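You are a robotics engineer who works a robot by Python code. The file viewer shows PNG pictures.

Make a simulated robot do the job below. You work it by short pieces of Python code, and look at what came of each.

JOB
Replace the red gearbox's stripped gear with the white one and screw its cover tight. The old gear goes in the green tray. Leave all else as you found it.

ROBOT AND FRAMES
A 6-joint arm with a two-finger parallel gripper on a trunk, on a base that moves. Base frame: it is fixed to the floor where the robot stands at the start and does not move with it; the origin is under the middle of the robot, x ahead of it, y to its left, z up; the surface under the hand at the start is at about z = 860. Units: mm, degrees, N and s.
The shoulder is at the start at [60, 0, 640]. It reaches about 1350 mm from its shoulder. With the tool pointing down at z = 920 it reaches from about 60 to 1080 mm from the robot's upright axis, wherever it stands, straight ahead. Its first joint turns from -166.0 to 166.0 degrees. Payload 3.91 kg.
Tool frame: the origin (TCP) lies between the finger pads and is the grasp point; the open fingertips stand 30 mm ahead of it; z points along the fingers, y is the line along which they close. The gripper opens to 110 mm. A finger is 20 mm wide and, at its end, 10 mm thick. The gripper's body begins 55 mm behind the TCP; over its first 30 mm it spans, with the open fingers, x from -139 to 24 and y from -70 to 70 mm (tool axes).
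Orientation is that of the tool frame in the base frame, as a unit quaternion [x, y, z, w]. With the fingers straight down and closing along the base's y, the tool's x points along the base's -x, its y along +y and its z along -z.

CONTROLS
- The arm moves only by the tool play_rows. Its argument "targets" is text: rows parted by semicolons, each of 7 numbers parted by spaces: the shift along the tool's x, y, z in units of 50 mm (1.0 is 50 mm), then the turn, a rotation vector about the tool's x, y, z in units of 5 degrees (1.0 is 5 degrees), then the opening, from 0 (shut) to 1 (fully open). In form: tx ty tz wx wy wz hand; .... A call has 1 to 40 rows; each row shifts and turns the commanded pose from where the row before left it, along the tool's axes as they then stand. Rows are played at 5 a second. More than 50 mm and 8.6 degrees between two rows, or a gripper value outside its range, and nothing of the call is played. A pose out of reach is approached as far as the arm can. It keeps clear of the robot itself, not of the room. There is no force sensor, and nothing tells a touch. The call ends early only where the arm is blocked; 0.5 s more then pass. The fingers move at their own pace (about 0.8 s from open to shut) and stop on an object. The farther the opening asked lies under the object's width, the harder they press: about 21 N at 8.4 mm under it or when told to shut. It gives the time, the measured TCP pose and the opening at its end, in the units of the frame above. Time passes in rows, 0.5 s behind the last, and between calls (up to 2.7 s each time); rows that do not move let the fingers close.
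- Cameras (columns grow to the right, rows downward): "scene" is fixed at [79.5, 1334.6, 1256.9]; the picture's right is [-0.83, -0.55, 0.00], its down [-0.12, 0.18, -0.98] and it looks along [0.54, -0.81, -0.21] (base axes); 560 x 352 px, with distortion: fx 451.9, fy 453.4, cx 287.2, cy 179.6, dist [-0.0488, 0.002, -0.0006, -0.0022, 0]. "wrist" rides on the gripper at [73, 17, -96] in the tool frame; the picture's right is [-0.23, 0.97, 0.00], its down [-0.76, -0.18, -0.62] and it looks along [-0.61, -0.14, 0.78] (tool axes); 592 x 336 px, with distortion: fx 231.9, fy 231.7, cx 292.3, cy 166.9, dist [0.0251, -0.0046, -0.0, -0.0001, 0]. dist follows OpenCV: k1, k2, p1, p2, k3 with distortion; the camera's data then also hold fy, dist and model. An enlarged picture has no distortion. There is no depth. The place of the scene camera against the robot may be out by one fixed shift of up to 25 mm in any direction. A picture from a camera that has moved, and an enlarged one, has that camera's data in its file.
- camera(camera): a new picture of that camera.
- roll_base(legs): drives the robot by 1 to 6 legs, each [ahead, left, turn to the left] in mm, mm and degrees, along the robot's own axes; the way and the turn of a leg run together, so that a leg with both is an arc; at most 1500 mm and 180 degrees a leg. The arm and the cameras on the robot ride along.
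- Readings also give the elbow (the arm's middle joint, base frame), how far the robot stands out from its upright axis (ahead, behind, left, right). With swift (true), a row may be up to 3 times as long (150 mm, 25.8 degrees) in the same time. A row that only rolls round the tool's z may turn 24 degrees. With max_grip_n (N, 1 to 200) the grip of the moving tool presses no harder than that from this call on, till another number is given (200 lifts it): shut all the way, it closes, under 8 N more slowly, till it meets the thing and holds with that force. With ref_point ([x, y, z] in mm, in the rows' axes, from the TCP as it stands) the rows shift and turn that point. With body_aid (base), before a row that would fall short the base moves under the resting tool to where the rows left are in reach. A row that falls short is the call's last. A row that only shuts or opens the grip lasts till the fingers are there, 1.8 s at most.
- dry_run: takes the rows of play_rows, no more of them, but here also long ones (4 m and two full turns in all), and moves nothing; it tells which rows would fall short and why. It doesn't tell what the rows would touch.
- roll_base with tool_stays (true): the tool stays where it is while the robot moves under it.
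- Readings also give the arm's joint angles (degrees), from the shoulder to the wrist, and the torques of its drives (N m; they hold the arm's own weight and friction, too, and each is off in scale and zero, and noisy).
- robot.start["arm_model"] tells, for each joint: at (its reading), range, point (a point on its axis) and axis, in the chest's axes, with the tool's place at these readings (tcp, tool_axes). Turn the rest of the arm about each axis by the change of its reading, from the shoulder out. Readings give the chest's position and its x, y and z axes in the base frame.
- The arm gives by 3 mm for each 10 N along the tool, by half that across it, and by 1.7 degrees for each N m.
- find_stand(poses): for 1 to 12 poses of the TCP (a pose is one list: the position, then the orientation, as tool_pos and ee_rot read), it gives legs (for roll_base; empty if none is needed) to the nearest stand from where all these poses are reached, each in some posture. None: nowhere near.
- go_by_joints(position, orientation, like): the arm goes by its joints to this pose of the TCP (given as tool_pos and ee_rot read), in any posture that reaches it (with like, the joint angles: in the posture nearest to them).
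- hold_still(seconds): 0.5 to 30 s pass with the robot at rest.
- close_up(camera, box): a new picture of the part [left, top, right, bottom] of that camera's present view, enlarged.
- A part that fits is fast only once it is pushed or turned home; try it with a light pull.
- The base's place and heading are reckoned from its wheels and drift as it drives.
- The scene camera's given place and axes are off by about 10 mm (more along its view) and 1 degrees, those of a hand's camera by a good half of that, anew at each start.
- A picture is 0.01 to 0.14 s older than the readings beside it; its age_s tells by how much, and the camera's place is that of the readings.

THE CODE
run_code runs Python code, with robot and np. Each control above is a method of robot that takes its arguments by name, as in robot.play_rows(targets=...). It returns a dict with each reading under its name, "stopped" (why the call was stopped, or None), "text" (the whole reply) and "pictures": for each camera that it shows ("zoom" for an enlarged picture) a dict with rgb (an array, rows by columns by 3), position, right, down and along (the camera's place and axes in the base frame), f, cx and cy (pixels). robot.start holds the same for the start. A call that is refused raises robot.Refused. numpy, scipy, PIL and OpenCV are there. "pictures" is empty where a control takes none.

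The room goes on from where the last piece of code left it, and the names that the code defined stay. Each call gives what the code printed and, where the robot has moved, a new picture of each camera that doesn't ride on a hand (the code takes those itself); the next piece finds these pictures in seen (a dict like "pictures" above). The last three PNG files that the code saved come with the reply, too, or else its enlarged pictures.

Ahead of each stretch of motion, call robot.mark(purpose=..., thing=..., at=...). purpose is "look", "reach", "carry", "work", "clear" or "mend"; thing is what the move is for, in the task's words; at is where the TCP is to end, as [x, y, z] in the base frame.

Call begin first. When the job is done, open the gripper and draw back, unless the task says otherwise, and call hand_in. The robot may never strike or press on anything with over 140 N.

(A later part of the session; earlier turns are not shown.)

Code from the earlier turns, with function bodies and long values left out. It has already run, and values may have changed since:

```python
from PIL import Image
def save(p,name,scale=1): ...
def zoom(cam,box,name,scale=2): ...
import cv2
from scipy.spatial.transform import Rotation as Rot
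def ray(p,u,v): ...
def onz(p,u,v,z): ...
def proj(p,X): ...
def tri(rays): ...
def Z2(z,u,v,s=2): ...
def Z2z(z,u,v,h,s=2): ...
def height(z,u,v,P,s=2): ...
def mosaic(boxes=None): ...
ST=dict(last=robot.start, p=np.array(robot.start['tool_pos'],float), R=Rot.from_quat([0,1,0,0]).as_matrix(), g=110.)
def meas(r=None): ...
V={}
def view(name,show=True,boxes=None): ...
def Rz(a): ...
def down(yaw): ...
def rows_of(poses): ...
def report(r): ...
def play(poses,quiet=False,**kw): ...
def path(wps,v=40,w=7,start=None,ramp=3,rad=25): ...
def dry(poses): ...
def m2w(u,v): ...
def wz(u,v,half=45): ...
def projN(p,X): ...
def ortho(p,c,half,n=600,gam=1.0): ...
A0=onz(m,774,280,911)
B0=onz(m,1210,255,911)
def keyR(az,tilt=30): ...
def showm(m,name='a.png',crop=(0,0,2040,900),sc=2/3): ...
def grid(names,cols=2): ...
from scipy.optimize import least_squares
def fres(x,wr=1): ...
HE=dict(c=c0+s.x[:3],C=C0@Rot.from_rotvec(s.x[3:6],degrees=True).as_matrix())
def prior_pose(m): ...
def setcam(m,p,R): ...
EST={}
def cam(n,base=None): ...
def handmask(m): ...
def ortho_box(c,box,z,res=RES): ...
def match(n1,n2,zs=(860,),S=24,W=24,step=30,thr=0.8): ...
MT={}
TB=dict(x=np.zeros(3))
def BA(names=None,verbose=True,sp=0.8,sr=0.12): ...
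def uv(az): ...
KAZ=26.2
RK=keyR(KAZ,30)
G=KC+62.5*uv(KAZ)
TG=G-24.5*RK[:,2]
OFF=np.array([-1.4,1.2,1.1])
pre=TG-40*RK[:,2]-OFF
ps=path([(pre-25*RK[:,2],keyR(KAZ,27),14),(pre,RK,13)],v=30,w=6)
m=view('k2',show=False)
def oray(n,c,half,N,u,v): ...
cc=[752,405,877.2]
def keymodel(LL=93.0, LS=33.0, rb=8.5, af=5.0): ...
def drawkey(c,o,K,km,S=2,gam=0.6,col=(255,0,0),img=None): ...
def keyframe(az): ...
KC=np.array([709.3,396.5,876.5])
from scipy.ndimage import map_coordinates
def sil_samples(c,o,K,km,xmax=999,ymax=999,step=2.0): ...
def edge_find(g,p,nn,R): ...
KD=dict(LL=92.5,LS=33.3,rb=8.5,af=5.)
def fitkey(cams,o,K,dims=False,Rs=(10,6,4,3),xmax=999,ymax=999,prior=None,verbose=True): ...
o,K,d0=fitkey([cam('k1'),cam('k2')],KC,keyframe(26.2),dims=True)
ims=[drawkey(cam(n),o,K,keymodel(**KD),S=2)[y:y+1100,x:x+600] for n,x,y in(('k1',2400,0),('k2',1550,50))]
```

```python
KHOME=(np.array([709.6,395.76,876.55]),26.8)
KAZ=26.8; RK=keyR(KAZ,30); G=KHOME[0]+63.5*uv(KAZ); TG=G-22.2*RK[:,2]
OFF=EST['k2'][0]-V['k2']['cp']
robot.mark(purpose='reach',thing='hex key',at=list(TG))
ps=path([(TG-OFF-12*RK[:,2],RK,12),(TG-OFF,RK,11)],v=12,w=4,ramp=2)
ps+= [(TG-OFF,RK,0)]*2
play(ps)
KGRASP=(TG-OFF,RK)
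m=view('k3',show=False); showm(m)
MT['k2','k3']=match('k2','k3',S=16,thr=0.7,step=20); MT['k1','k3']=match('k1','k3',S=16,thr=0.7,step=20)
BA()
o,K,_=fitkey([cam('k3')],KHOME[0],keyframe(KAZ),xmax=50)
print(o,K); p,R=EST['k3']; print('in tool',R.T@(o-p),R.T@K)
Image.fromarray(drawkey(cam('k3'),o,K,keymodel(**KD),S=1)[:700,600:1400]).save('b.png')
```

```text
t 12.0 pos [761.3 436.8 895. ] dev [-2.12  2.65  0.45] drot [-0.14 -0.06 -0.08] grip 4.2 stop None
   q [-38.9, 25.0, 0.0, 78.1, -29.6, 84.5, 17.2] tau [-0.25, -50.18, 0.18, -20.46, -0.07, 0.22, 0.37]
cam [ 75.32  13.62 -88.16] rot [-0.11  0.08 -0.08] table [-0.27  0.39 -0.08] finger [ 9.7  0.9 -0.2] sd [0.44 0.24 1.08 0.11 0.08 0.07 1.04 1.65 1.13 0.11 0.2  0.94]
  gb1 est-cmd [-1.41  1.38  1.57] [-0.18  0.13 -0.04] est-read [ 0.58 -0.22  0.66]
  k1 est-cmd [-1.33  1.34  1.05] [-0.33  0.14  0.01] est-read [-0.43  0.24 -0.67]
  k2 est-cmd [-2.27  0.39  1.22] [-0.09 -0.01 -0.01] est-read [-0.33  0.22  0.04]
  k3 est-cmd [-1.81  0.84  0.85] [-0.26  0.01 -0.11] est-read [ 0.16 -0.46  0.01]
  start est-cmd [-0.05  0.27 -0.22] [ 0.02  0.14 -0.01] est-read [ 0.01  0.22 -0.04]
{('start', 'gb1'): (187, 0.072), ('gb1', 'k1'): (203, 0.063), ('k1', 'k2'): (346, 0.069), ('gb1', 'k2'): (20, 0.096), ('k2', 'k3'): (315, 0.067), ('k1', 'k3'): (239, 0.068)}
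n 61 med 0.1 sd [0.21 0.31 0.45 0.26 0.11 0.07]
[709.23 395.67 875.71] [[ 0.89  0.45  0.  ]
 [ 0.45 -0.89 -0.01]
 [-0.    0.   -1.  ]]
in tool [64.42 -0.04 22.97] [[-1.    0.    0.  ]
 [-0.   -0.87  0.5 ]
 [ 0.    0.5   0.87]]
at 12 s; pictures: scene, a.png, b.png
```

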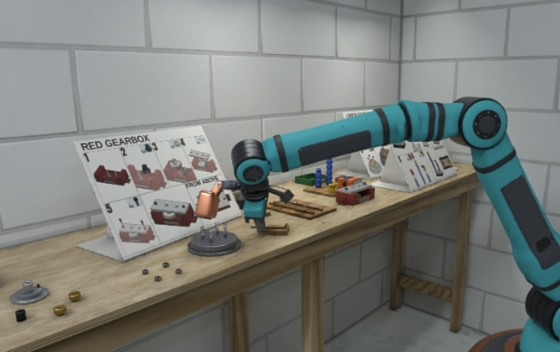

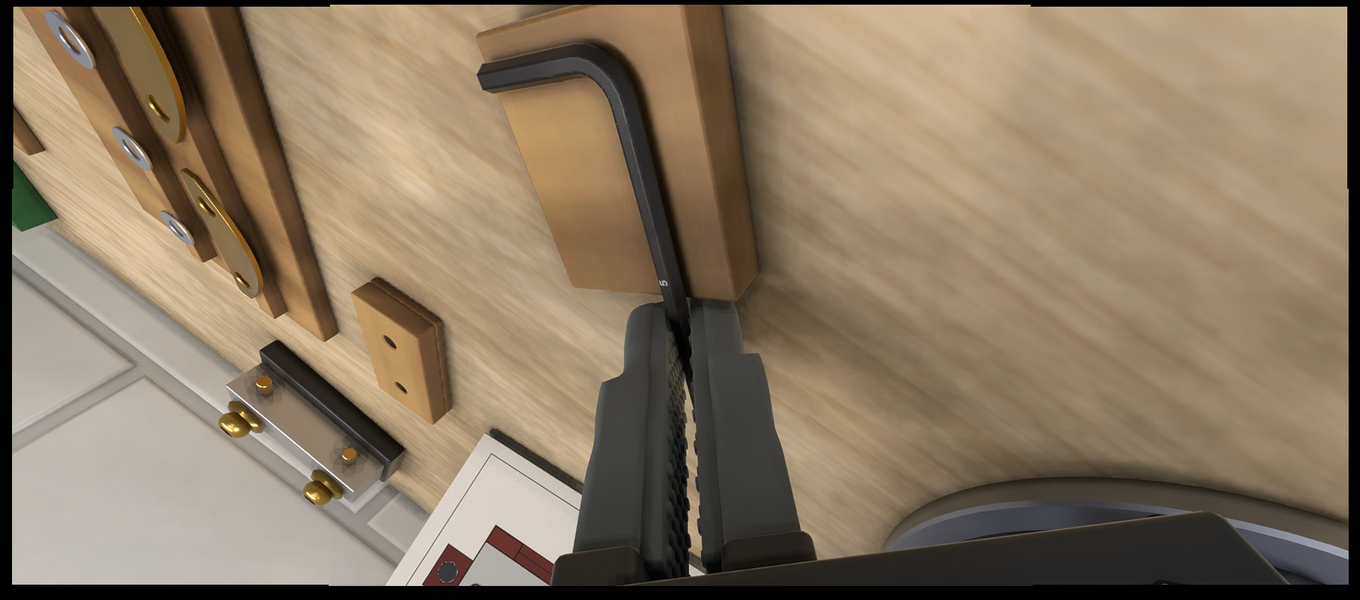

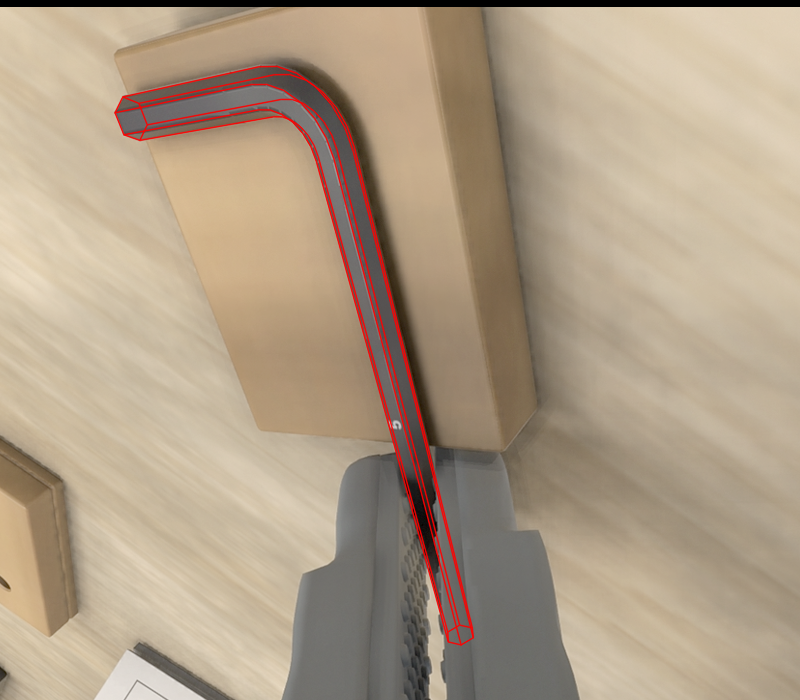

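```python
p,R=EST['k3']
o,K,_=fitkey([cam('k3')],KHOME[0],keyframe(KAZ),xmax=50,prior=lambda o,K:np.array([(o[2]-876.55)*20,K[2,0]*300,K[2,1]*300]))
KT=dict(o=R.T@(o-p),K=R.T@K); print(o,KT)
AM=robot.start['arm_model']; CH=np.array(robot.start['chest position'])
def fk(q):
    T=np.eye(4); pts=[]
    for i in range(7):
        pt=np.array(AM['point'][i]); pts.append(T[:3,:3]@pt+T[:3,3]+CH)
        if i==2: continue
        Rr=Rot.from_rotvec(np.radians(q[i]-AM['at'][i])*np.array(AM['axis'][i])/np.linalg.norm(AM['axis'][i])).as_matrix(); M=np.eye(4); M[:3,:3]=Rr; M[:3,3]=pt-Rr@pt; T=T@M
    return T[:3,:3]@np.array(AM['tcp'])+T[:3,3]+CH, T[:3,:3]@np.array(AM['tool_axes']).T, pts
def ik(p,R,q0):
    idx=[0,1,3,4,5,6]
    def res(x):
        q=np.zeros(7);q[idx]=x; a,B,_=fk(q); return np.r_[a-p,200*Rot.from_matrix(B@R.T).as_rotvec()]
    s=least_squares(res,np.array(q0,float)[idx]); q=np.zeros(7);q[idx]=s.x; return q,np.abs(s.fun).max()
def iks(ps,every=1):
    q=np.array(ST['last']['joint angles'])
    for i,(p,R,g) in enumerate(ps):
        q2,e=ik(p,R,q)
        if i%every==0 or i==len(ps)-1: print(i,p.round(0),q2.round(0),'dq',np.abs(q2-q).max().round(0),'wrist',fk(q2)[2][5].round(0),'' if e<0.1 else 'ERR')
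        q=q2
def keypose(tip,az,kt=None):
    """tool pose that puts the key's short tip at tip, pointing down, long arm toward az"""
    kt=kt or KT; a=uv(az); s_=np.array([0,0,-1.]); Kw=np.column_stack([a,s_,np.cross(a,s_)])
    R=Kw@kt['K'].T; return np.array(tip)-R@(kt['o']+KD['LS']*kt['K'][:,1]),R
for nm,S in(('A',A0),('B',B0)):
    q=[-10,20,0,90,-80,70,0]
    for az in(-190,-160,-130,-100,-70):
        p,R=keypose(S,az); q,e=ik(p,R,q); print(nm,az,p.round(0),q.round(0),fk(q)[2][5].round(0),'orange',(p+R@[-139,0,-85]).round(0),round(e,2))
cc=[702,-10,905]
Image.fromarray(np.vstack([np.rot90(ortho(cam(n),cc,75,n=1200,gam=0.8)[300:900],0) for n in('start','gb1')])).save('a.png')
```

```text
n 64 med 0.1 sd [0.02 0.04 0.03 0.06 0.07 0.06]
[708.83 396.26 876.54] {'o': array([64.51,  0.15, 21.9 ]), 'K': array([[-1.  , -0.  , -0.  ],
       [-0.  , -0.86,  0.51],
       [-0.  ,  0.51,  0.86]])}
A -190 [632. -35. 955.] [ -13.    5.    0.  108.  -53.   97. -149.] [ 662.  140. 1059.] orange [508.  61. 998.] 0.0
A -160 [625. -69. 955.] [ -11.   -5.    0.  119.  -64.   71. -163.] [ 564.   97. 1059.] orange [470. -48. 998.] 0.0
A -130 [ 636. -102.  955.] [  -2.  -12.    0.  125.  -69.   38. -181.] [ 501.   12. 1059.] orange [ 491. -161.  998.] 0.0
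A -100 [ 663. -125.  955.] [  12.  -12.    0.  125.   16.    8. -287.] [ 488.  -94. 1059.] orange [ 567. -249.  998.] 0.0
A -70 [ 697. -132.  955.] [  22.   -5.    0.  119.   70.   38. -360.] [ 531. -192. 1059.] orange [ 676. -287.  998.] 0.0
B -190 [651.  73. 955.] [ -22.   10.    0.  102.  -49.  104. -145.] [ 681.  247. 1059.] orange [527. 169. 998.] 0.0
B -160 [644.  39. 955.] [ -21.   -0.    0.  114.  -61.   79. -159.] [ 583.  205. 1059.] orange [488.  60. 998.] 0.0
B -130 [655.   6. 955.] [ -15.   -9.    0.  122.  -69.   49. -175.] [ 520.  119. 1059.] orange [510. -54. 998.] 0.0
B -100 [681. -17. 955.] [  -2.  -12.    0.  125.  -52.   13. -213.] [ 507.   13. 1059.] orange [ 585. -141.  998.] 0.0
B -70 [716. -24. 955.] [  10.   -7.    0.  120. -111.  -27. -173.] [ 549.  -85. 1059.] orange [ 694. -180.  998.] 0.0
at 12 s; pictures: a.png
```

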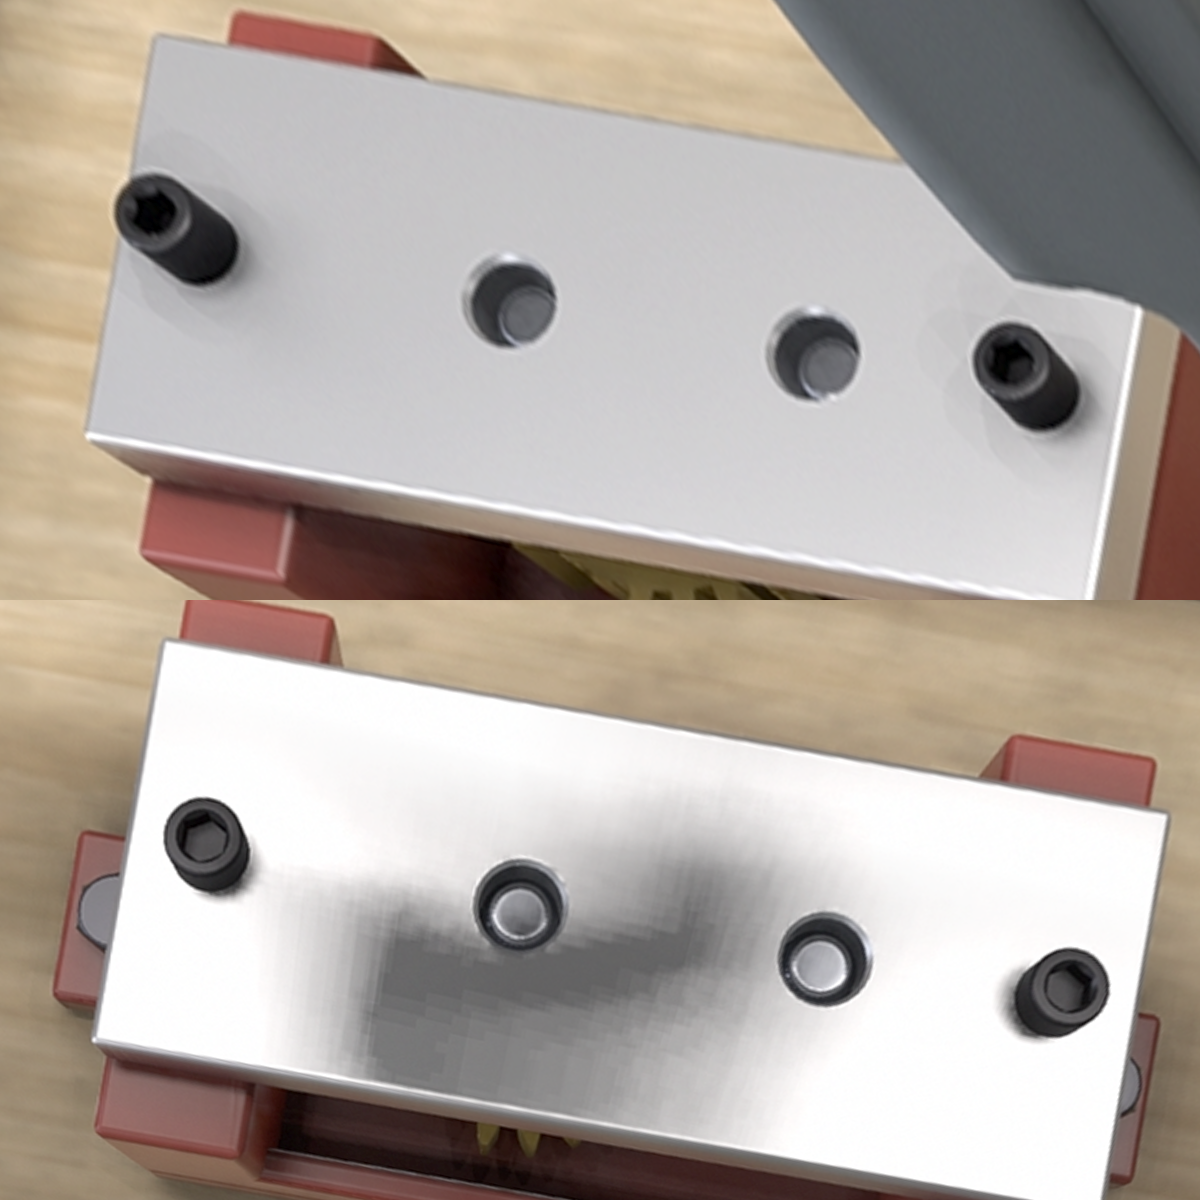

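```python
def fit_head(cams,top,R=4,r=4.9,h=6.0,fixz=None,verbose=True,fitr=False):
    """dark cylinder (axis vertical) by its outline; top = centre of its top face"""
    top=np.array(top,float); gs=[cv2.cvtColor(c['rgb'],cv2.COLOR_RGB2GRAY).astype(float) for c in cams]
    th=np.radians(np.arange(0,360,6)); E=np.column_stack([np.cos(th),np.sin(th),0*th])
    for RR in (R*2,R,R):
        obs=[]
        for c,g in zip(cams,gs):
            L=[]; vd=top-c['position']; vd[2]=0; vd/=np.linalg.norm(vd)
            for e in E:
                dz=-0.35 if e@vd>0 else -h+0.2
                X=top+r*e+[0,0,dz]; p=projN(c,X); tg=projN(c,X+0.1*np.array([-e[1],e[0],0]))-p; nn=np.array([tg[1],-tg[0]])/np.linalg.norm(tg)
                if nn@(p-projN(c,top+[0,0,dz]))<0: nn=-nn
                if not(RR<p[0]<g.shape[1]-RR and RR<p[1]<g.shape[0]-RR): continue
                q=edge_find(g,p,nn,RR)
                if q is not None: L.append((*e,dz,*nn,*q,1 if dz>-1 else 0.5))
            obs.append(np.array(L))
        def res(x):
            out=[]
            for c,L in zip(cams,obs):
                X=top+x[:3]+(r+x[3])*L[:,:3]; X[:,2]+=L[:,3]
                out.append(((projN(c,X)-L[:,6:8])*L[:,4:6]).sum(1)*L[:,8])
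            out.append([(top[2]+x[2]-fixz)*100] if fixz else [0]); out.append([x[3]*(0.01 if fitr else 1000)])
            return np.concatenate(out)
        s=least_squares(res,np.zeros(4),loss='soft_l1',f_scale=0.5); top=top+s.x[:3]; r+=s.x[3]
    if verbose: print('head',top,'r',round(r,2),'n',len(s.fun),'med',np.median(abs(s.fun)).round(2))
    return top
cc=[702,-10,905]
def orr(n,u,v): return oray(n,cc,75,1200,u,v+300)
pts={}
for nm,a,b in[('B',(152,213),(204,236)),('A',(1011,361),(1071,387)),('h1',(510,300),(521,305)),('h2',(813,354),(826,359)),('c1',(88,437),(96,440)),('c2',(158,36),(164,41))]:
    pts[nm],e=tri([orr('start',*a),orr('gb1',*b)]); print(nm,pts[nm],e)
SA=fit_head([cam('start'),cam('start_f1'),cam('gb1'),cam('gb1_A')],pts['A'],fitr=True)
SB=fit_head([cam('start'),cam('gb1'),cam('gb1_B')],pts['B'],fitr=True)
print(np.linalg.norm(SA-SB),np.degrees(np.arctan2(*(SB-SA)[1::-1])))
pL=ST['p']+[-25,-25,115]; qa,_=ik(pL,ST['R'],ST['last']['joint angles'])
pE,RE=keypose(SB+[0,0,70],-190); qb,_=ik(pE,RE,[-22,10,0,100,131,-104,35]); print(pL,qa,pE,qb)
BODY=np.array([[0,0,30],[64,-29,39],[-139,0,-55],[-139,0,-130],[0,70,-55],[0,-70,-55],[90,17,-96]])
for f in np.linspace(0,1,9):
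    p,R,_=fk(qa+(qb-qa)*f); d=(pE-pL)/np.linalg.norm(pE-pL); Bp=BODY@R.T+p
    print(p.round(0),'off',np.linalg.norm(np.cross(p-pL,d)).round(0),'minz',Bp[:,2].min().round(0),'maxx',Bp[:,0].max().round(0))
```

```text
B [707.2   38.23 912.51] [0.12, 0.12]
A [689.11 -66.21 912.5 ] [0.03, 0.03]
h1 [700.83  -0.14 906.54] [0.01, 0.01]
h2 [694.05 -37.93 906.7 ] [0.05, 0.05]
c1 [684.12  52.7  906.15] [0.07, 0.07]
c2 [733.99  44.21 905.96] [0.12, 0.12]
head [689.23 -66.06 912.52] r 4.86 n 234 med 0.1
head [707.33  38.44 912.46] r 4.86 n 176 med 0.09
106.05179227650432 80.17450440598464
[ 738.42  409.15 1009.55] [-38.32  21.33   0.    72.33 -29.24  92.62  11.75] [ 647.05   68.21 1026.45] [ -21.43    7.51    0.     97.01  129.27 -107.98   29.51]
[ 738.  409. 1010.] off 0.0 minz 984.0 maxx 850.0
[766. 479. 989.] off 19.0 minz 934.0 maxx 866.0
[ 799.  531. 1024.] off 34.0 minz 948.0 maxx 886.0
[ 844.  526. 1091.] off 113.0 minz 1018.0 maxx 902.0
[ 887.  452. 1148.] off 195.0 minz 1087.0 maxx 915.0
[ 902.  326. 1162.] off 234.0 minz 1090.0 maxx 945.0
[ 864.  194. 1127.] off 208.0 minz 1065.0 maxx 933.0
[ 771.  101. 1068.] off 120.0 minz 1024.0 maxx 848.0
[ 647.   68. 1026.] off 0.0 minz 982.0 maxx 748.0
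at 12 s; pictures: none, as the robot has not moved
```

```python
def jpath(qa,qb,n=9,show=True):
    pa=fk(qa)[0];pb=fk(qb)[0]; d=(pb-pa)/np.linalg.norm(pb-pa); mx=0
    for f in np.linspace(0,1,n):
        p,R,_=fk(qa+(qb-qa)*f); Bp=BODY@R.T+p; t=np.clip((p-pa)@d,0,np.linalg.norm(pb-pa)); off=np.linalg.norm(p-pa-t*d); mx=max(mx,off)
        if show: print(p.round(0),'off',off.round(0),'minz',Bp[:,2].min().round(0),'maxx',Bp[:,0].max().round(0),'miny',Bp[:,1].min().round(0))
    return mx
pE,RE=keypose(SB+[0,0,60],-190); qb,_=ik(pE,RE,qb)
qa=np.array([-30,15,0,83,-5,55,14.]); pL,RL,_=fk(qa); print(pL,RL)
jpath(qa,qb)
ps=path([(ST['p']+[0,0,25],ST['R'],0),(pL,RL,0)],v=35,w=7,rad=30); iks(ps); dry(ps)
for p,R,g in ps: print((BODY@R.T+p)[:3].round(0).tolist())
```

```text
[793.4  406.81 989.12] [[-0.85 -0.31  0.43]
 [-0.27  0.95  0.16]
 [-0.46  0.02 -0.89]]
[793. 407. 989.] off 0.0 minz 924.0 maxx 887.0 miny 331.0
[ 822.  449. 1026.] off 63.0 minz 949.0 maxx 899.0 miny 362.0
[ 856.  449. 1081.] off 119.0 minz 1007.0 maxx 903.0 miny 314.0
[ 887.  401. 1129.] off 169.0 minz 1072.0 maxx 914.0 miny 238.0
[ 900.  316. 1151.] off 207.0 minz 1080.0 maxx 937.0 miny 173.0
[ 884.  218. 1137.] off 209.0 minz 1069.0 maxx 944.0 miny 108.0
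[ 831.  132. 1096.] off 169.0 minz 1040.0 maxx 905.0 miny 80.0
[ 746.   80. 1048.] off 93.0 minz 1006.0 maxx 822.0 miny 54.0
[ 647.   68. 1016.] off 0.0 minz 972.0 maxx 748.0 miny 38.0
0 [763. 434. 905.] [-39.  26.   0.  77. -29.  85.  16.] dq 1.0 wrist [ 717.  526. 1083.] 
1 [765. 433. 922.] [-38.  25.   0.  76. -28.  85.  16.] dq 1.0 wrist [ 717.  520. 1102.] 
2 [769. 429. 933.] [-37.  23.   0.  77. -25.  80.  16.] dq 5.0 wrist [ 715.  496. 1119.] 
3 [774. 424. 945.] [-36.  21.   0.  78. -22.  75.  17.] dq 5.0 wrist [ 713.  471. 1135.] 
4 [779. 420. 956.] [-34.  20.   0.  79. -18.  70.  17.] dq 5.0 wrist [ 711.  447. 1147.] 
5 [784. 416. 967.] [-33.  18.   0.  80. -14.  65.  16.] dq 5.0 wrist [ 709.  422. 1158.] 
6 [789. 411. 978.] [-31.  16.   0.  82. -10.  60.  15.] dq 5.0 wrist [ 707.  397. 1166.] 
7 [792. 408. 985.] [-31.  15.   0.  83.  -7.  57.  15.] dq 3.0 wrist [ 706.  381. 1169.] 
8 [793. 407. 989.] [-30.  15.   0.  83.  -5.  55.  14.] dq 2.0 wrist [ 705.  373. 1171.] 
9 every row is in reach
[[770.0, 421.0, 880.0], [726.0, 365.0, 886.0], [875.0, 521.0, 953.0]]
[[772.0, 420.0, 896.0], [728.0, 365.0, 901.0], [876.0, 519.0, 973.0]]
[[777.0, 419.0, 906.0], [733.0, 364.0, 903.0], [879.0, 508.0, 997.0]]
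[[783.0, 417.0, 917.0], [739.0, 363.0, 906.0], [881.0, 496.0, 1020.0]]
[[789.0, 416.0, 928.0], [745.0, 363.0, 910.0], [883.0, 482.0, 1043.0]]
[[795.0, 415.0, 939.0], [752.0, 364.0, 914.0], [885.0, 467.0, 1064.0]]
[[801.0, 413.0, 951.0], [758.0, 366.0, 919.0], [886.0, 451.0, 1084.0]]
[[804.0, 412.0, 958.0], [763.0, 368.0, 922.0], [887.0, 441.0, 1096.0]]
[[806.0, 412.0, 963.0], [765.0, 369.0, 924.0], [887.0, 435.0, 1102.0]]
at 12 s; pictures: scene
```

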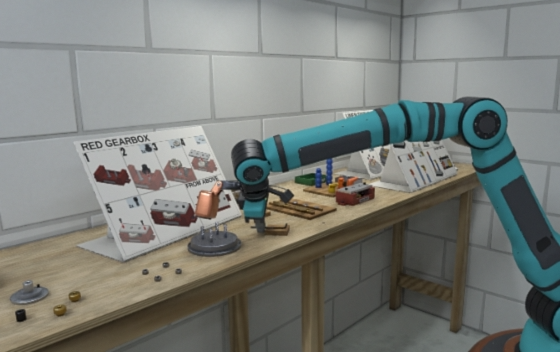

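```python
def joints(p,R,like):
    r=robot.go_by_joints(position=[float(x) for x in p],orientation=[float(x) for x in Rot.from_matrix(R).as_quat()],like=[float(x) for x in like])
    ST['last']=r; ST['p'],ST['R']=np.array(p,float),R; report(r); return r
qa=np.array([-29,12,0,83,12,40,15.]); pL,RL,_=fk(qa); print(pL,jpath(qa,qb,show=False))
QFLIP=(qa.copy(),pL,RL,qb.copy(),pE,RE)
robot.mark(purpose='carry',thing='hex key to the left cover screw',at=list(pE))
ps=path([(ST['p']+[0,0,30],ST['R'],0),(pL,RL,0)],v=35,w=7.5,rad=30); play(ps)
joints(pE,RE,qb)
m=view('b1',show=False); showm(m)
```

```text
[ 800.17  442.05 1067.41] 189.22812287342225
t 15.0 pos [ 798.   443.1 1069.6] dev [-2.17  1.05  2.19] drot [-0.12  0.17 -0.05] grip 4.2 stop None
   q [-29.3, 11.3, 0.0, 83.2, 11.5, 40.3, 15.6] tau [1.78, -39.87, -0.08, -24.05, 0.26, -0.81, 0.24]
Traceback (most recent call last):
  File "code23", line 8, in <module>
    joints(pE,RE,qb)
    ~~~~~~^^^^^^^^^^
  File "code23", line 2, in joints
    r=robot.go_by_joints(position=[float(x) for x in p],orientation=[float(x) for x in Rot.from_matrix(R).as_quat()],like=[float(x) for x in like])
Refused: it found no way there; nothing moved
at 15 s; pictures: scene
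```

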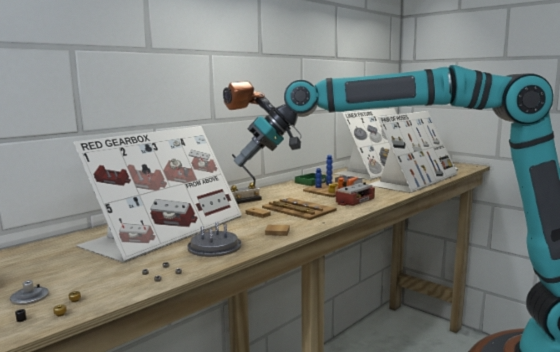

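```python
def dry1(p,R):
    rows,_,_=rows_of([(p,R,0)]); return robot.dry_run(targets=rows[0])['text']
for az in(-200,-190,-180,-170,-160,-145,-130,-120):
    for nm,S in(('B',SB),('A',SA)):
        p,R=keypose(S+[0,0,20],az)
        fs=robot.find_stand(poses=[[*map(float,p),*map(float,Rot.from_matrix(R).as_quat())]])['text']
        print(nm,az,dry1(p,R),'|',fs)
qn=np.array(ST['last']['joint angles'])
ps=[(fk(qn+(qb-qn)*f)[0],fk(qn+(qb-qn)*f)[1],0) for f in np.linspace(0,1,31)[1:]]
dry(ps)
```

```text
B -200 would fall short: row 1 (row 1: joint 5 at its end (1 is at the shoulder); short by 172.0 mm and 75.0 degrees; another posture of the arm reaches the last pose; with body_aid the robot looks for a place from which the rows are in reach) | legs: []
A -200 would fall short: row 1 (row 1: joint 5 at its end (1 is at the shoulder); short by 216.0 mm and 74.0 degrees; another posture of the arm reaches the last pose; with body_aid the robot looks for a place from which the rows are in reach) | legs: []
B -190 would fall short: row 1 (row 1: joint 6 at its end (1 is at the shoulder); short by 157.0 mm and 67.0 degrees; another posture of the arm reaches the last pose; with body_aid the robot looks for a place from which the rows are in reach) | legs: []
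A -190 would fall short: row 1 (row 1: joint 6 at its end (1 is at the shoulder); short by 192.0 mm and 66.0 degrees; another posture of the arm reaches the last pose; with body_aid the robot looks for a place from which the rows are in reach) | legs: []
B -180 would fall short: row 1 (row 1: joint 6 at its end (1 is at the shoulder); short by 149.0 mm and 59.0 degrees; another posture of the arm reaches the last pose; with body_aid the robot looks for a place from which the rows are in reach) | legs: []
A -180 would fall short: row 1 (row 1: joint 6 at its end (1 is at the shoulder); short by 183.0 mm and 58.0 degrees; another posture of the arm reaches the last pose; with body_aid the robot looks for a place from which the rows are in reach) | legs: []
B -170 would fall short: row 1 (row 1: joint 6 at its end (1 is at the shoulder); short by 144.0 mm and 52.0 degrees; another posture of the arm reaches the last pose; with body_aid the robot looks for a place from which the rows are in reach) | legs: []
A -170 would fall short: row 1 (row 1: joint 6 at its end (1 is at the shoulder); short by 168.0 mm and 50.0 degrees; another posture of the arm reaches the last pose; with body_aid the robot looks for a place from which the rows are in reach) | legs: []
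B -160 would fall short: row 1 (row 1: joint 6 at its end (1 is at the shoulder); short by 132.0 mm and 45.0 degrees; another posture of the arm reaches the last pose; with body_aid the robot looks for a place from which the rows are in reach) | legs: []
A -160 would fall short: row 1 (row 1: joint 6 at its end (1 is at the shoulder); short by 148.0 mm and 41.0 degrees; another posture of the arm reaches the last pose; with body_aid the robot looks for a place from which the rows are in reach) | legs: []
B -145 would fall short: row 1 (row 1: joint 6 at its end (1 is at the shoulder); short by 104.0 mm and 31.0 degrees; another posture of the arm reaches the last pose; with body_aid the robot looks for a place from which the rows are in reach) | legs: []
A -145 would fall short: row 1 (row 1: joint 6 at its end (1 is at the shoulder); short by 101.0 mm and 25.0 degrees; another posture of the arm reaches the last pose; with body_aid the robot looks for a place from which the rows are in reach) | legs: []
B -130 would fall short: row 1 (row 1: joint 6 at its end (1 is at the shoulder); short by 52.0 mm and 14.0 degrees; another posture of the arm reaches the last pose; with body_aid the robot looks for a place from which the rows are in reach) | legs: []
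A -130 every row is in reach | legs: []
B -120 every row is in reach | legs: []
A -120 every row is in reach | legs: []
30 every row is in reach
at 15 s; pictures: scene
```

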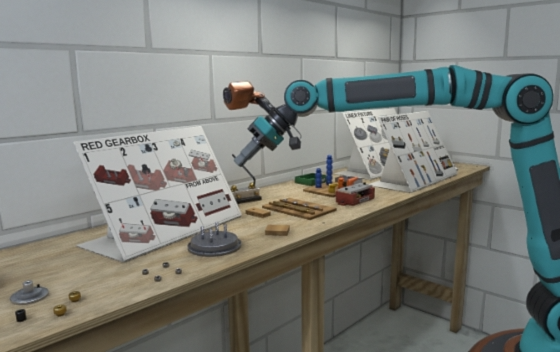

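```python
def jrows(qs,w=8.2,v=45,ramp=3,g=0,end=None):
    """rows along a joint path; model error blended out so that it starts at the commanded pose"""
    Q=np.vstack([np.linspace(a,b,120,endpoint=False) for a,b in zip(qs[:-1],qs[1:])]+[qs[-1][None]])
    F=[fk(q)[:2] for q in Q]; dp=ST['p']-F[0][0]; dr=Rot.from_matrix(ST['R']@F[0][1].T).as_rotvec()
    n=len(F); F=[(p+dp*(1-i/(n-1)),Rot.from_rotvec(dr*(1-i/(n-1))).as_matrix()@R) for i,(p,R) in enumerate(F)]
    return resample([(p,R,g) for p,R in F],w,v,ramp)
def resample(F,w,v,ramp=3):
    T=np.r_[0,np.cumsum([max(np.linalg.norm(b[0]-a[0])/v,np.degrees(Rot.from_matrix(a[1].T@b[1]).magnitude())/w,1e-6) for a,b in zip(F[:-1],F[1:])])]
    n=1
    while True:
        k=np.arange(1,n+1); sp=np.minimum(1,np.minimum(k,n+1-k)/ramp)
        if sp.sum()>=T[-1]-1e-9: break
        n+=1
    out=[]
    for t in np.cumsum(sp)/sp.sum()*T[-1]:
        i=int(np.clip(np.searchsorted(T,t,'right')-1,0,len(F)-2)); f=(t-T[i])/(T[i+1]-T[i]); a,b=F[i],F[i+1]
        out.append((a[0]+(b[0]-a[0])*f,a[1]@Rot.from_rotvec(Rot.from_matrix(a[1].T@b[1]).as_rotvec()*f).as_matrix(),a[2]+(b[2]-a[2])*f))
    return out
qn,_=ik(ST['p'],ST['R'],ST['last']['joint angles'])
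ps=jrows([qn,qb]); print(len(ps)); iks(ps,2)
ext=[(*keypose(SB+[0,0,-3],az),0) for az in(-190,-170,-150,-130,-115)]+[(*keypose(SA+[0,0,-3],az),0) for az in(-130,-160,-190,-200)]
dry(ps+ext)
```

```text
27
0 [ 804.  445. 1072.] [-29.  12.   0.  83.  14.  38.  15.] dq 2.0 wrist [ 686.  346. 1208.] 
2 [ 821.  452. 1095.] [-28.  12.   0.  84.  22.  28.  16.] dq 6.0 wrist [ 687.  339. 1202.] 
4 [ 842.  445. 1125.] [-28.  11.   0.  85.  31.  16.  18.] dq 6.0 wrist [ 687.  331. 1195.] 
6 [ 862.  422. 1150.] [-27.  11.   0.  87.  41.   4.  19.] dq 6.0 wrist [ 687.  322. 1188.] 
8 [ 879.  385. 1169.] [-27.  11.   0.  88.  50.  -8.  20.] dq 6.0 wrist [ 687.  314. 1181.] 
10 [ 889.  338. 1177.] [-26.  10.   0.  89.  60. -20.  21.] dq 6.0 wrist [ 687.  305. 1173.] 
12 [ 891.  284. 1174.] [-25.  10.   0.  90.  69. -31.  22.] dq 6.0 wrist [ 686.  297. 1166.] 
14 [ 881.  229. 1160.] [-25.  10.   0.  91.  78. -43.  24.] dq 6.0 wrist [ 685.  289. 1159.] 
16 [ 860.  176. 1136.] [-24.   9.   0.  93.  87. -55.  25.] dq 6.0 wrist [ 684.  280. 1152.] 
18 [ 827.  131. 1106.] [-24.   9.   0.  94.  97. -66.  26.] dq 6.0 wrist [ 683.  272. 1145.] 
20 [ 784.   97. 1075.] [-23.   9.   0.  95. 106. -78.  27.] dq 6.0 wrist [ 682.  264. 1138.] 
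22 [ 732.   76. 1046.] [-22.   8.   0.  96. 115. -90.  28.] dq 6.0 wrist [ 680.  255. 1131.] 
24 [ 676.   68. 1024.] [ -22.    8.    0.   97.  125. -101.   30.] dq 6.0 wrist [ 678.  247. 1124.] 
26 [ 647.   68. 1016.] [ -21.    8.    0.   98.  130. -107.   30.] dq 2.0 wrist [ 677.  242. 1120.] 
36 every row is in reach
at 15 s; pictures: scene
```

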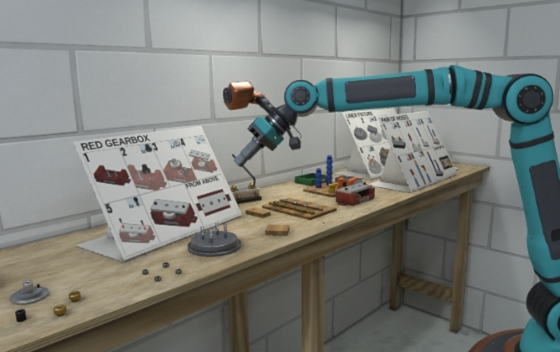

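```python
robot.mark(purpose='carry',thing='hex key to the left cover screw',at=list(pE))
play(ps)
print(ST['last']['text'])
m=view('b1',show=False); showm(m)
```

```text
t 21.2 pos [ 645.1   70.2 1018.3] dev [-1.95  1.99  1.85] drot [-0.03  0.46 -0.15] grip 4.2 stop None
   q [-21.7, 7.0, 0.0, 98.1, 129.6, -107.9, 30.2] tau [0.98, -33.3, 1.36, -22.24, -0.76, -0.46, 0.03]
time_s: 21.2
tool_pos: [645.1, 70.2, 1018.3]
ee_rot: [0.864, -0.074, -0.047, 0.496]
gripper_width: 4.2
joint angles: [-21.7, 7.0, 0.0, 98.1, 129.6, -107.9, 30.2]
joint torques: [0.98, -33.3, 1.36, -22.24, -0.76, -0.46, 0.03]
elbow: [168.8, 45.3, 1224.8]
joints allow a turn about the tool's z of: [140.0, 0.0]
robot x, y, heading: [-0.3, 2.1, 0.1]
stands out: [759.0, 305.0, 318.0, 305.0]
chest position: [62.2, 0.5, 639.7]
chest axes: [[1.0, 0.0, -0.0034], [0.0, 1.0, -0.0009], [0.0034, 0.0009, 1.0]]
at 21 s; pictures: scene, a.png
```

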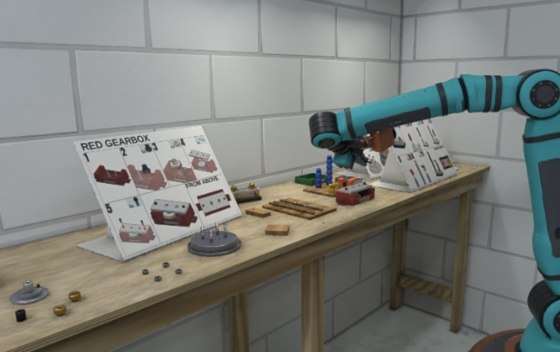

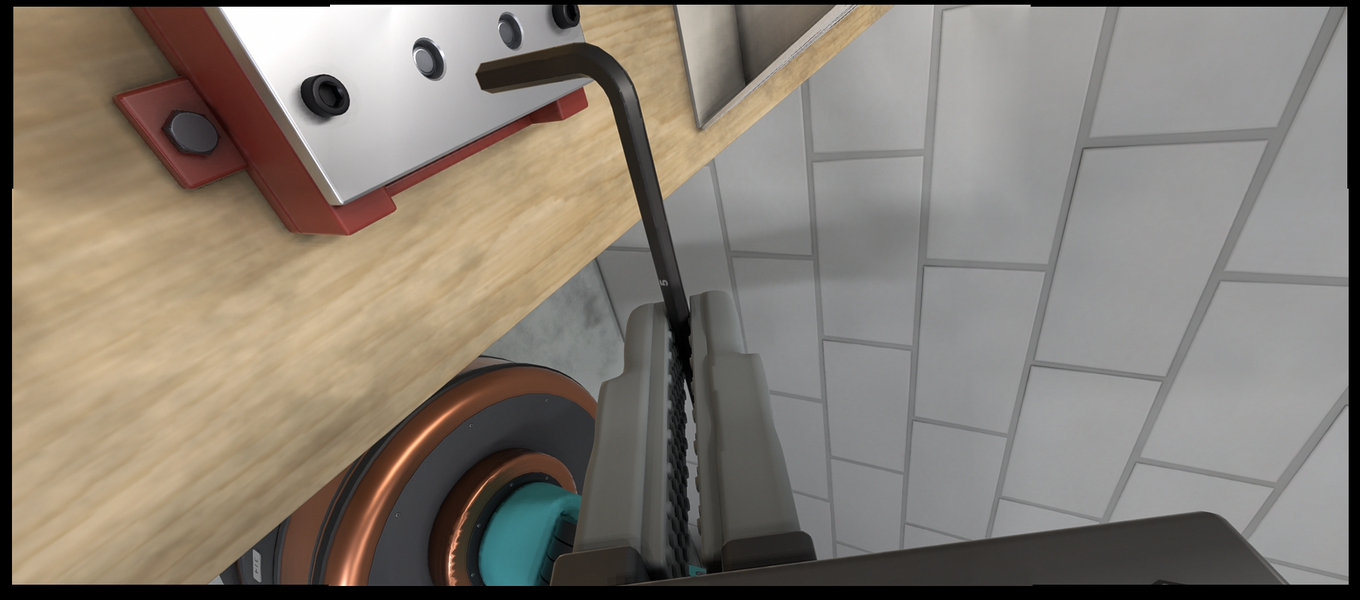

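```python
def addview(n,others,S=16,step=20,verbose=True):
    for o_ in others: MT[o_,n]=match(o_,n,zs=(860+TB['x'][0],),S=S,thr=0.7,step=step)
    BA(verbose=False)
    m=V[n]; p,R=EST[n]
    if verbose: print(n,'matches',[len(MT[o_,n]) for o_ in others],'est-cmd',p-m['cp'],Rot.from_matrix(R@m['cR'].T).as_rotvec(degrees=True),'cam',HE['c'],'tb',TB['x'])
def toolcam(m): return dict(m,position=HE['c'],right=HE['C'][:,0],down=HE['C'][:,1],along=HE['C'][:,2])
addview('b1',['start','gb1'])
SA=fit_head([cam('start'),cam('start_f1'),cam('gb1'),cam('gb1_A')],SA,r=4.86)
SB=fit_head([cam('start'),cam('gb1'),cam('gb1_B')],SB,r=4.86)
fit_head([cam('b1')],SB,r=4.86,fixz=SB[2])
fit_head([cam('gb1'),cam('gb1_B'),cam('b1')],SB,r=4.86)
o,K,d=fitkey([cam('k1'),cam('k2')],KHOME[0],keyframe(26.8),dims=True); print(o,d,np.degrees(np.arctan2(K[1,0],K[0,0])))
KD.update(zip(('LL','LS','rb','af'),d)); KHOME=(o,26.8)
for n in('k3','b1'):
    o,K,_=fitkey([toolcam(V[n])],KT['o'],KT['K'],xmax=50); print(n,o,Rot.from_matrix(K@KT['K'].T).as_rotvec(degrees=True),'tip',o+KD['LS']*K[:,1])
print('KT tip',KT['o']+KD['LS']*KT['K'][:,1])
zb=wz(*m2w(640,120)); V['b1_t']=zb; V['b1_B']=wz(*m2w(490,140))
Image.fromarray(np.hstack([drawkey(toolcam(zb),KT['o'],KT['K'],keymodel(**KD),S=1),(255*(V['b1_B']['rgb']/255)**.5).astype(np.uint8)])).save('b.png')
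```

```text
b1 matches [421, 39] est-cmd [-2.7   2.02  1.93] [-0.02  0.29 -0.04] cam [ 75.22  13.61 -87.82] tb [-0.73 -0.48  0.24]
head [689.01 -65.98 912.03] r 4.86 n 234 med 0.1
head [707.16  38.45 912.  ] r 4.86 n 176 med 0.08
head [707.1  38.3 912. ] r 4.86 n 62 med 0.04
head [707.1   38.42 912.19] r 4.86 n 175 med 0.11
n 251 med 0.16 sd [0.01 0.02 0.04 0.1  0.04 0.02 0.04 0.03 0.08 0.01]
[709.58 395.82 876.09] [92.02 33.05  7.94  4.76] 26.750917292733398
n 61 med 0.1 sd [0.06 0.1  0.57 0.26 0.11 0.07]
k3 [64.43 -0.01 23.32] [ 0.39  0.16 -0.01] tip [ 64.47 -28.65  39.83]
n 87 med 0.25 sd [0.04 0.05 0.3  0.16 0.11 0.07]
b1 [64.86  0.7  20.17] [ 0.05 -0.41  0.24] tip [ 64.86 -27.83  36.84]
KT tip [ 64.51 -28.37  38.6 ]
at 21 s; pictures: b.png
```

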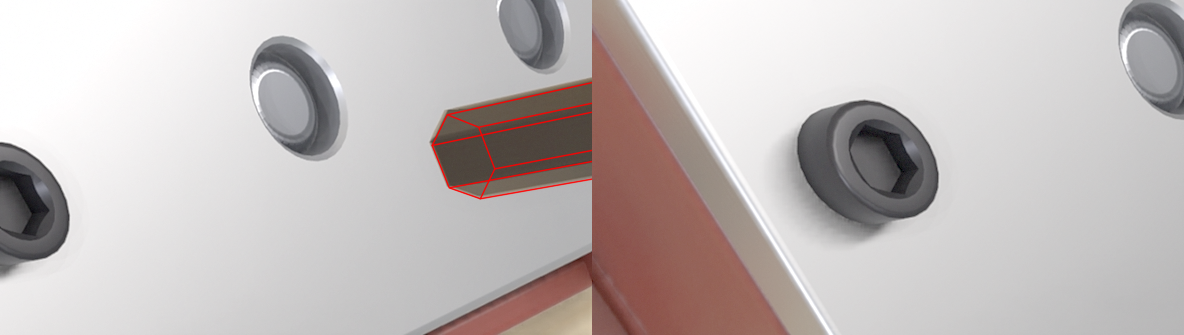

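```python
def mark5(c,guess,R=14):
    g=cv2.cvtColor(c['rgb'],cv2.COLOR_RGB2GRAY).astype(float)
    g=(g/255)**2.2
    u,v=guess
    for _ in range(3):
        x0,y0=int(round(u)),int(round(v)); P=g[y0-R:y0+R+1,x0-R:x0+R+1]; yy,xx=np.mgrid[y0-R:y0+R+1,x0-R:x0+R+1]
        yield_=None
    return None
def fit_inhand(cams,o,K,R5=True,verbose=True,prior=None,Rs=(8,4,3)):
    """as fitkey, with a free edge bias per picture"""
    gs=[cv2.cvtColor(c['rgb'],cv2.COLOR_RGB2GRAY).astype(float) for c in cams]; km=keymodel(**KD)
    for R in Rs:
        obs=[]
        for c,g in zip(cams,gs):
            L=[]; RR=R*c['f']/800
            for ra,a,rb_,b,f,nn,w in sil_samples(c,o,K,km,50,c.get('ymax',999),step=1.0):
                X=km[ra,a]*(1-f)+km[rb_,b]*f; p=projN(c,X@K.T+o)
                if not(RR+2<p[0]<g.shape[1]-RR-2 and RR+2<p[1]<g.shape[0]-RR-2): continue
                e=edge_find(g,p,nn,RR)
                if e is not None: L.append((*X,*nn,*e,w*800/c['f']))
            obs.append(np.array(L))
        def res(x):
            K2=K@Rot.from_rotvec(x[3:6],degrees=True).as_matrix(); r=[]
            for c,L in zip(cams,obs):
                if len(L): r.append((((projN(c,L[:,:3]@K2.T+o+x[:3])-L[:,5:7])*L[:,3:5]).sum(1)+x[6]*c['f']/800)*L[:,7])
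            if prior: r.append(prior(o+x[:3],K2))
            return np.concatenate(r)
        s=least_squares(res,np.zeros(7),loss='soft_l1',f_scale=0.3); o=o+s.x[:3]; K=K@Rot.from_rotvec(s.x[3:6],degrees=True).as_matrix()
    if verbose: print('  n',len(s.fun),'med',np.median(abs(s.fun)).round(2),'bias',s.x[6].round(2))
    return o,K
p,R=EST['k3']
o,K=fit_inhand([cam('k3')],*(p+R@KT['o'],R@KT['K']),prior=lambda o,K:np.array([(o[2]-KHOME[0][2])*20,K[2,0]*300,K[2,1]*300]))
KT=dict(o=R.T@(o-p),K=R.T@K); print(o,KHOME,KT)
def pr(o,K): return np.array([(o[1]+64*K[1,0]-(KT['o'][1]+64*KT['K'][1,0]))*10,(K[1,0]-KT['K'][1,0])*300])
for n in('k3','b1'):
  for P_ in(None,pr):
    o,K=fit_inhand([toolcam(V[n])],KT['o'],KT['K'],prior=P_); print(n,o,Rot.from_matrix(K@KT['K'].T).as_rotvec(degrees=True),'tip',o+KD['LS']*K[:,1])
print('KT tip',KT['o']+KD['LS']*KT['K'][:,1])
a=V['k3']['rgb'];b=V['b1']['rgb']
def crop(im,x,y,w=100,s=4): return cv2.resize((255*(im[y:y+w,x:x+w]/255)**.6).astype(np.uint8),None,fx=s,fy=s,interpolation=cv2.INTER_CUBIC)
Image.fromarray(np.vstack([np.hstack([crop(im,690,65),crop(im,860,45),crop(im,950,380)]) for im in(a,b)])).save('a.png')
```

```text
n 113 med 0.08 bias -0.24
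[708.9  396.04 876.09] (array([709.58, 395.82, 876.09]), 26.8) {'o': array([64.54,  0.12, 22.37]), 'K': array([[-1.  , -0.  , -0.  ],
       [-0.  , -0.86,  0.5 ],
       [-0.  ,  0.5 ,  0.86]])}
  n 110 med 0.08 bias -0.33
k3 [64.59  0.18 21.88] [-0.23 -0.04 -0.01] tip [ 64.57 -28.28  38.68]
  n 112 med 0.08 bias -0.24
k3 [64.54  0.11 22.39] [-0.01  0.01 -0.01] tip [ 64.53 -28.41  39.08]
  n 160 med 0.17 bias 0.48
b1 [64.66  0.45 22.21] [ 0.89 -0.14  0.24] tip [ 64.73 -28.34  38.44]
  n 163 med 0.17 bias 0.58
b1 [64.61  0.39 22.67] [ 1.08 -0.08  0.24] tip [ 64.7  -28.45  38.81]
KT tip [ 64.54 -28.41  39.05]
at 21 s; pictures: a.png
```

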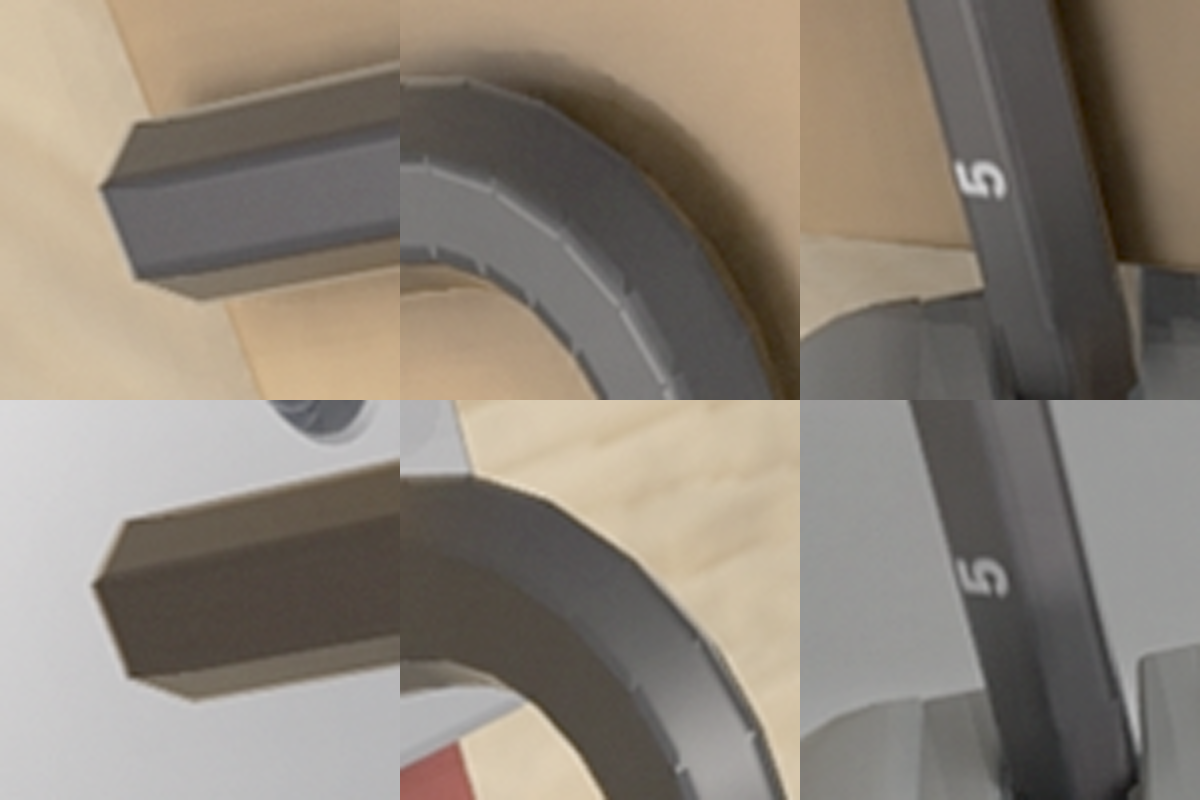

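```python
KT=dict(o=o,K=K)
def offs(n): 
    p,R=EST[n]; return p-V[n]['cp'],R@V[n]['cR'].T
def corr(p,R,off): return np.array(p)-off[0],off[1].T@R
def tipw(n,kt=None):
    kt=kt or KT; p,R=EST[n]; K=R@kt['K']; return p+R@(kt['o']+KD['LS']*kt['K'][:,1]),K
def keystate(n,S):
    t,K=tipw(n); print('tip-screw',t-S,'az',np.degrees(np.arctan2(K[1,0],K[0,0])).round(1),'short dir(deg)',np.degrees(K[:2,1]).round(2)); return t,K
SB=np.array([707.12,38.4,912.05]); SA=np.array([689.01,-65.98,912.05])
off=offs('b1'); p,R=corr(*keypose(SB+[0,0,2.0],-189.8),off)
robot.mark(purpose='work',thing='hex key into the left cover screw',at=list(p))
ps=path([(p,R,0)],v=18,ramp=3); play(ps)
TOPB=[[x,y,x+166,y+94] for y in (0,81) for x in (0,142,284)]+[[0,161,166,255],[142,161,308,255]]
def keyview(n,S,others,show=True):
    global KT
    view(n,show=False,boxes=TOPB); addview(n,others)
    o,K=fit_inhand([toolcam(V[n])],KT['o'],KT['K'],prior=pr); print('  inhand',o,Rot.from_matrix(K@KT['K'].T).as_rotvec(degrees=True),'tip',o+KD['LS']*K[:,1])
    t=KT['o']+KD['LS']*KT['K'][:,1]; u,v=projN(toolcam(V[n]),t); V[n+'_t']=z=wz(*m2w(u+20,v))
    c=cam(n+'_t'); p,R=EST[n]
    im=cv2.resize((255*(z['rgb']/255.)**.5).astype(np.uint8),None,fx=2,fy=2,interpolation=cv2.INTER_CUBIC); raw=im.copy()
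    im=drawkey(c,p+R@o,R@K,keymodel(**KD),img=im)
    th=np.radians(np.arange(0,360,10))
    for r_,dz in((4.86,-.35),(3.3,0)):
        q=(projN(c,S+np.column_stack([r_*np.cos(th),r_*np.sin(th),0*th+dz]))+.5)*2-.5; cv2.polylines(im,[(q*16).astype(np.int32)],True,(0,255,0),1,cv2.LINE_AA,4)
    if show: Image.fromarray(np.hstack([raw[:,150:850],im[:,150:850]])).save('b.png')
    return dict(o=o,K=K)
kt=keyview('b2',SB,['b1','start']); keystate('b2',SB)
```

```text
t 23.3 pos [647.2  68.3 958.9] dev [-2.22  1.58  2.82] drot [-0.02  0.1  -0.11] grip 4.2 stop None
   q [-21.7, 8.5, 0.0, 103.0, 129.8, -103.9, 35.3] tau [1.15, -33.32, 0.44, -20.84, -0.54, -0.75, 0.03]
b2 matches [317, 261] est-cmd [-2.48  1.39  1.83] [-0.03  0.07 -0.15] cam [ 75.38  13.64 -87.82] tb [-0.58 -0.19  0.09]
  n 162 med 0.15 bias 0.63
  inhand [64.66  0.29 23.19] [-0.18  0.28 -0.1 ] tip [ 64.78 -28.5   39.42]
tip-screw [ 0.33 -0.75  2.12] az 170.1 short dir(deg) [ 0.21 -0.01]
at 23 s; pictures: scene, b.png
```

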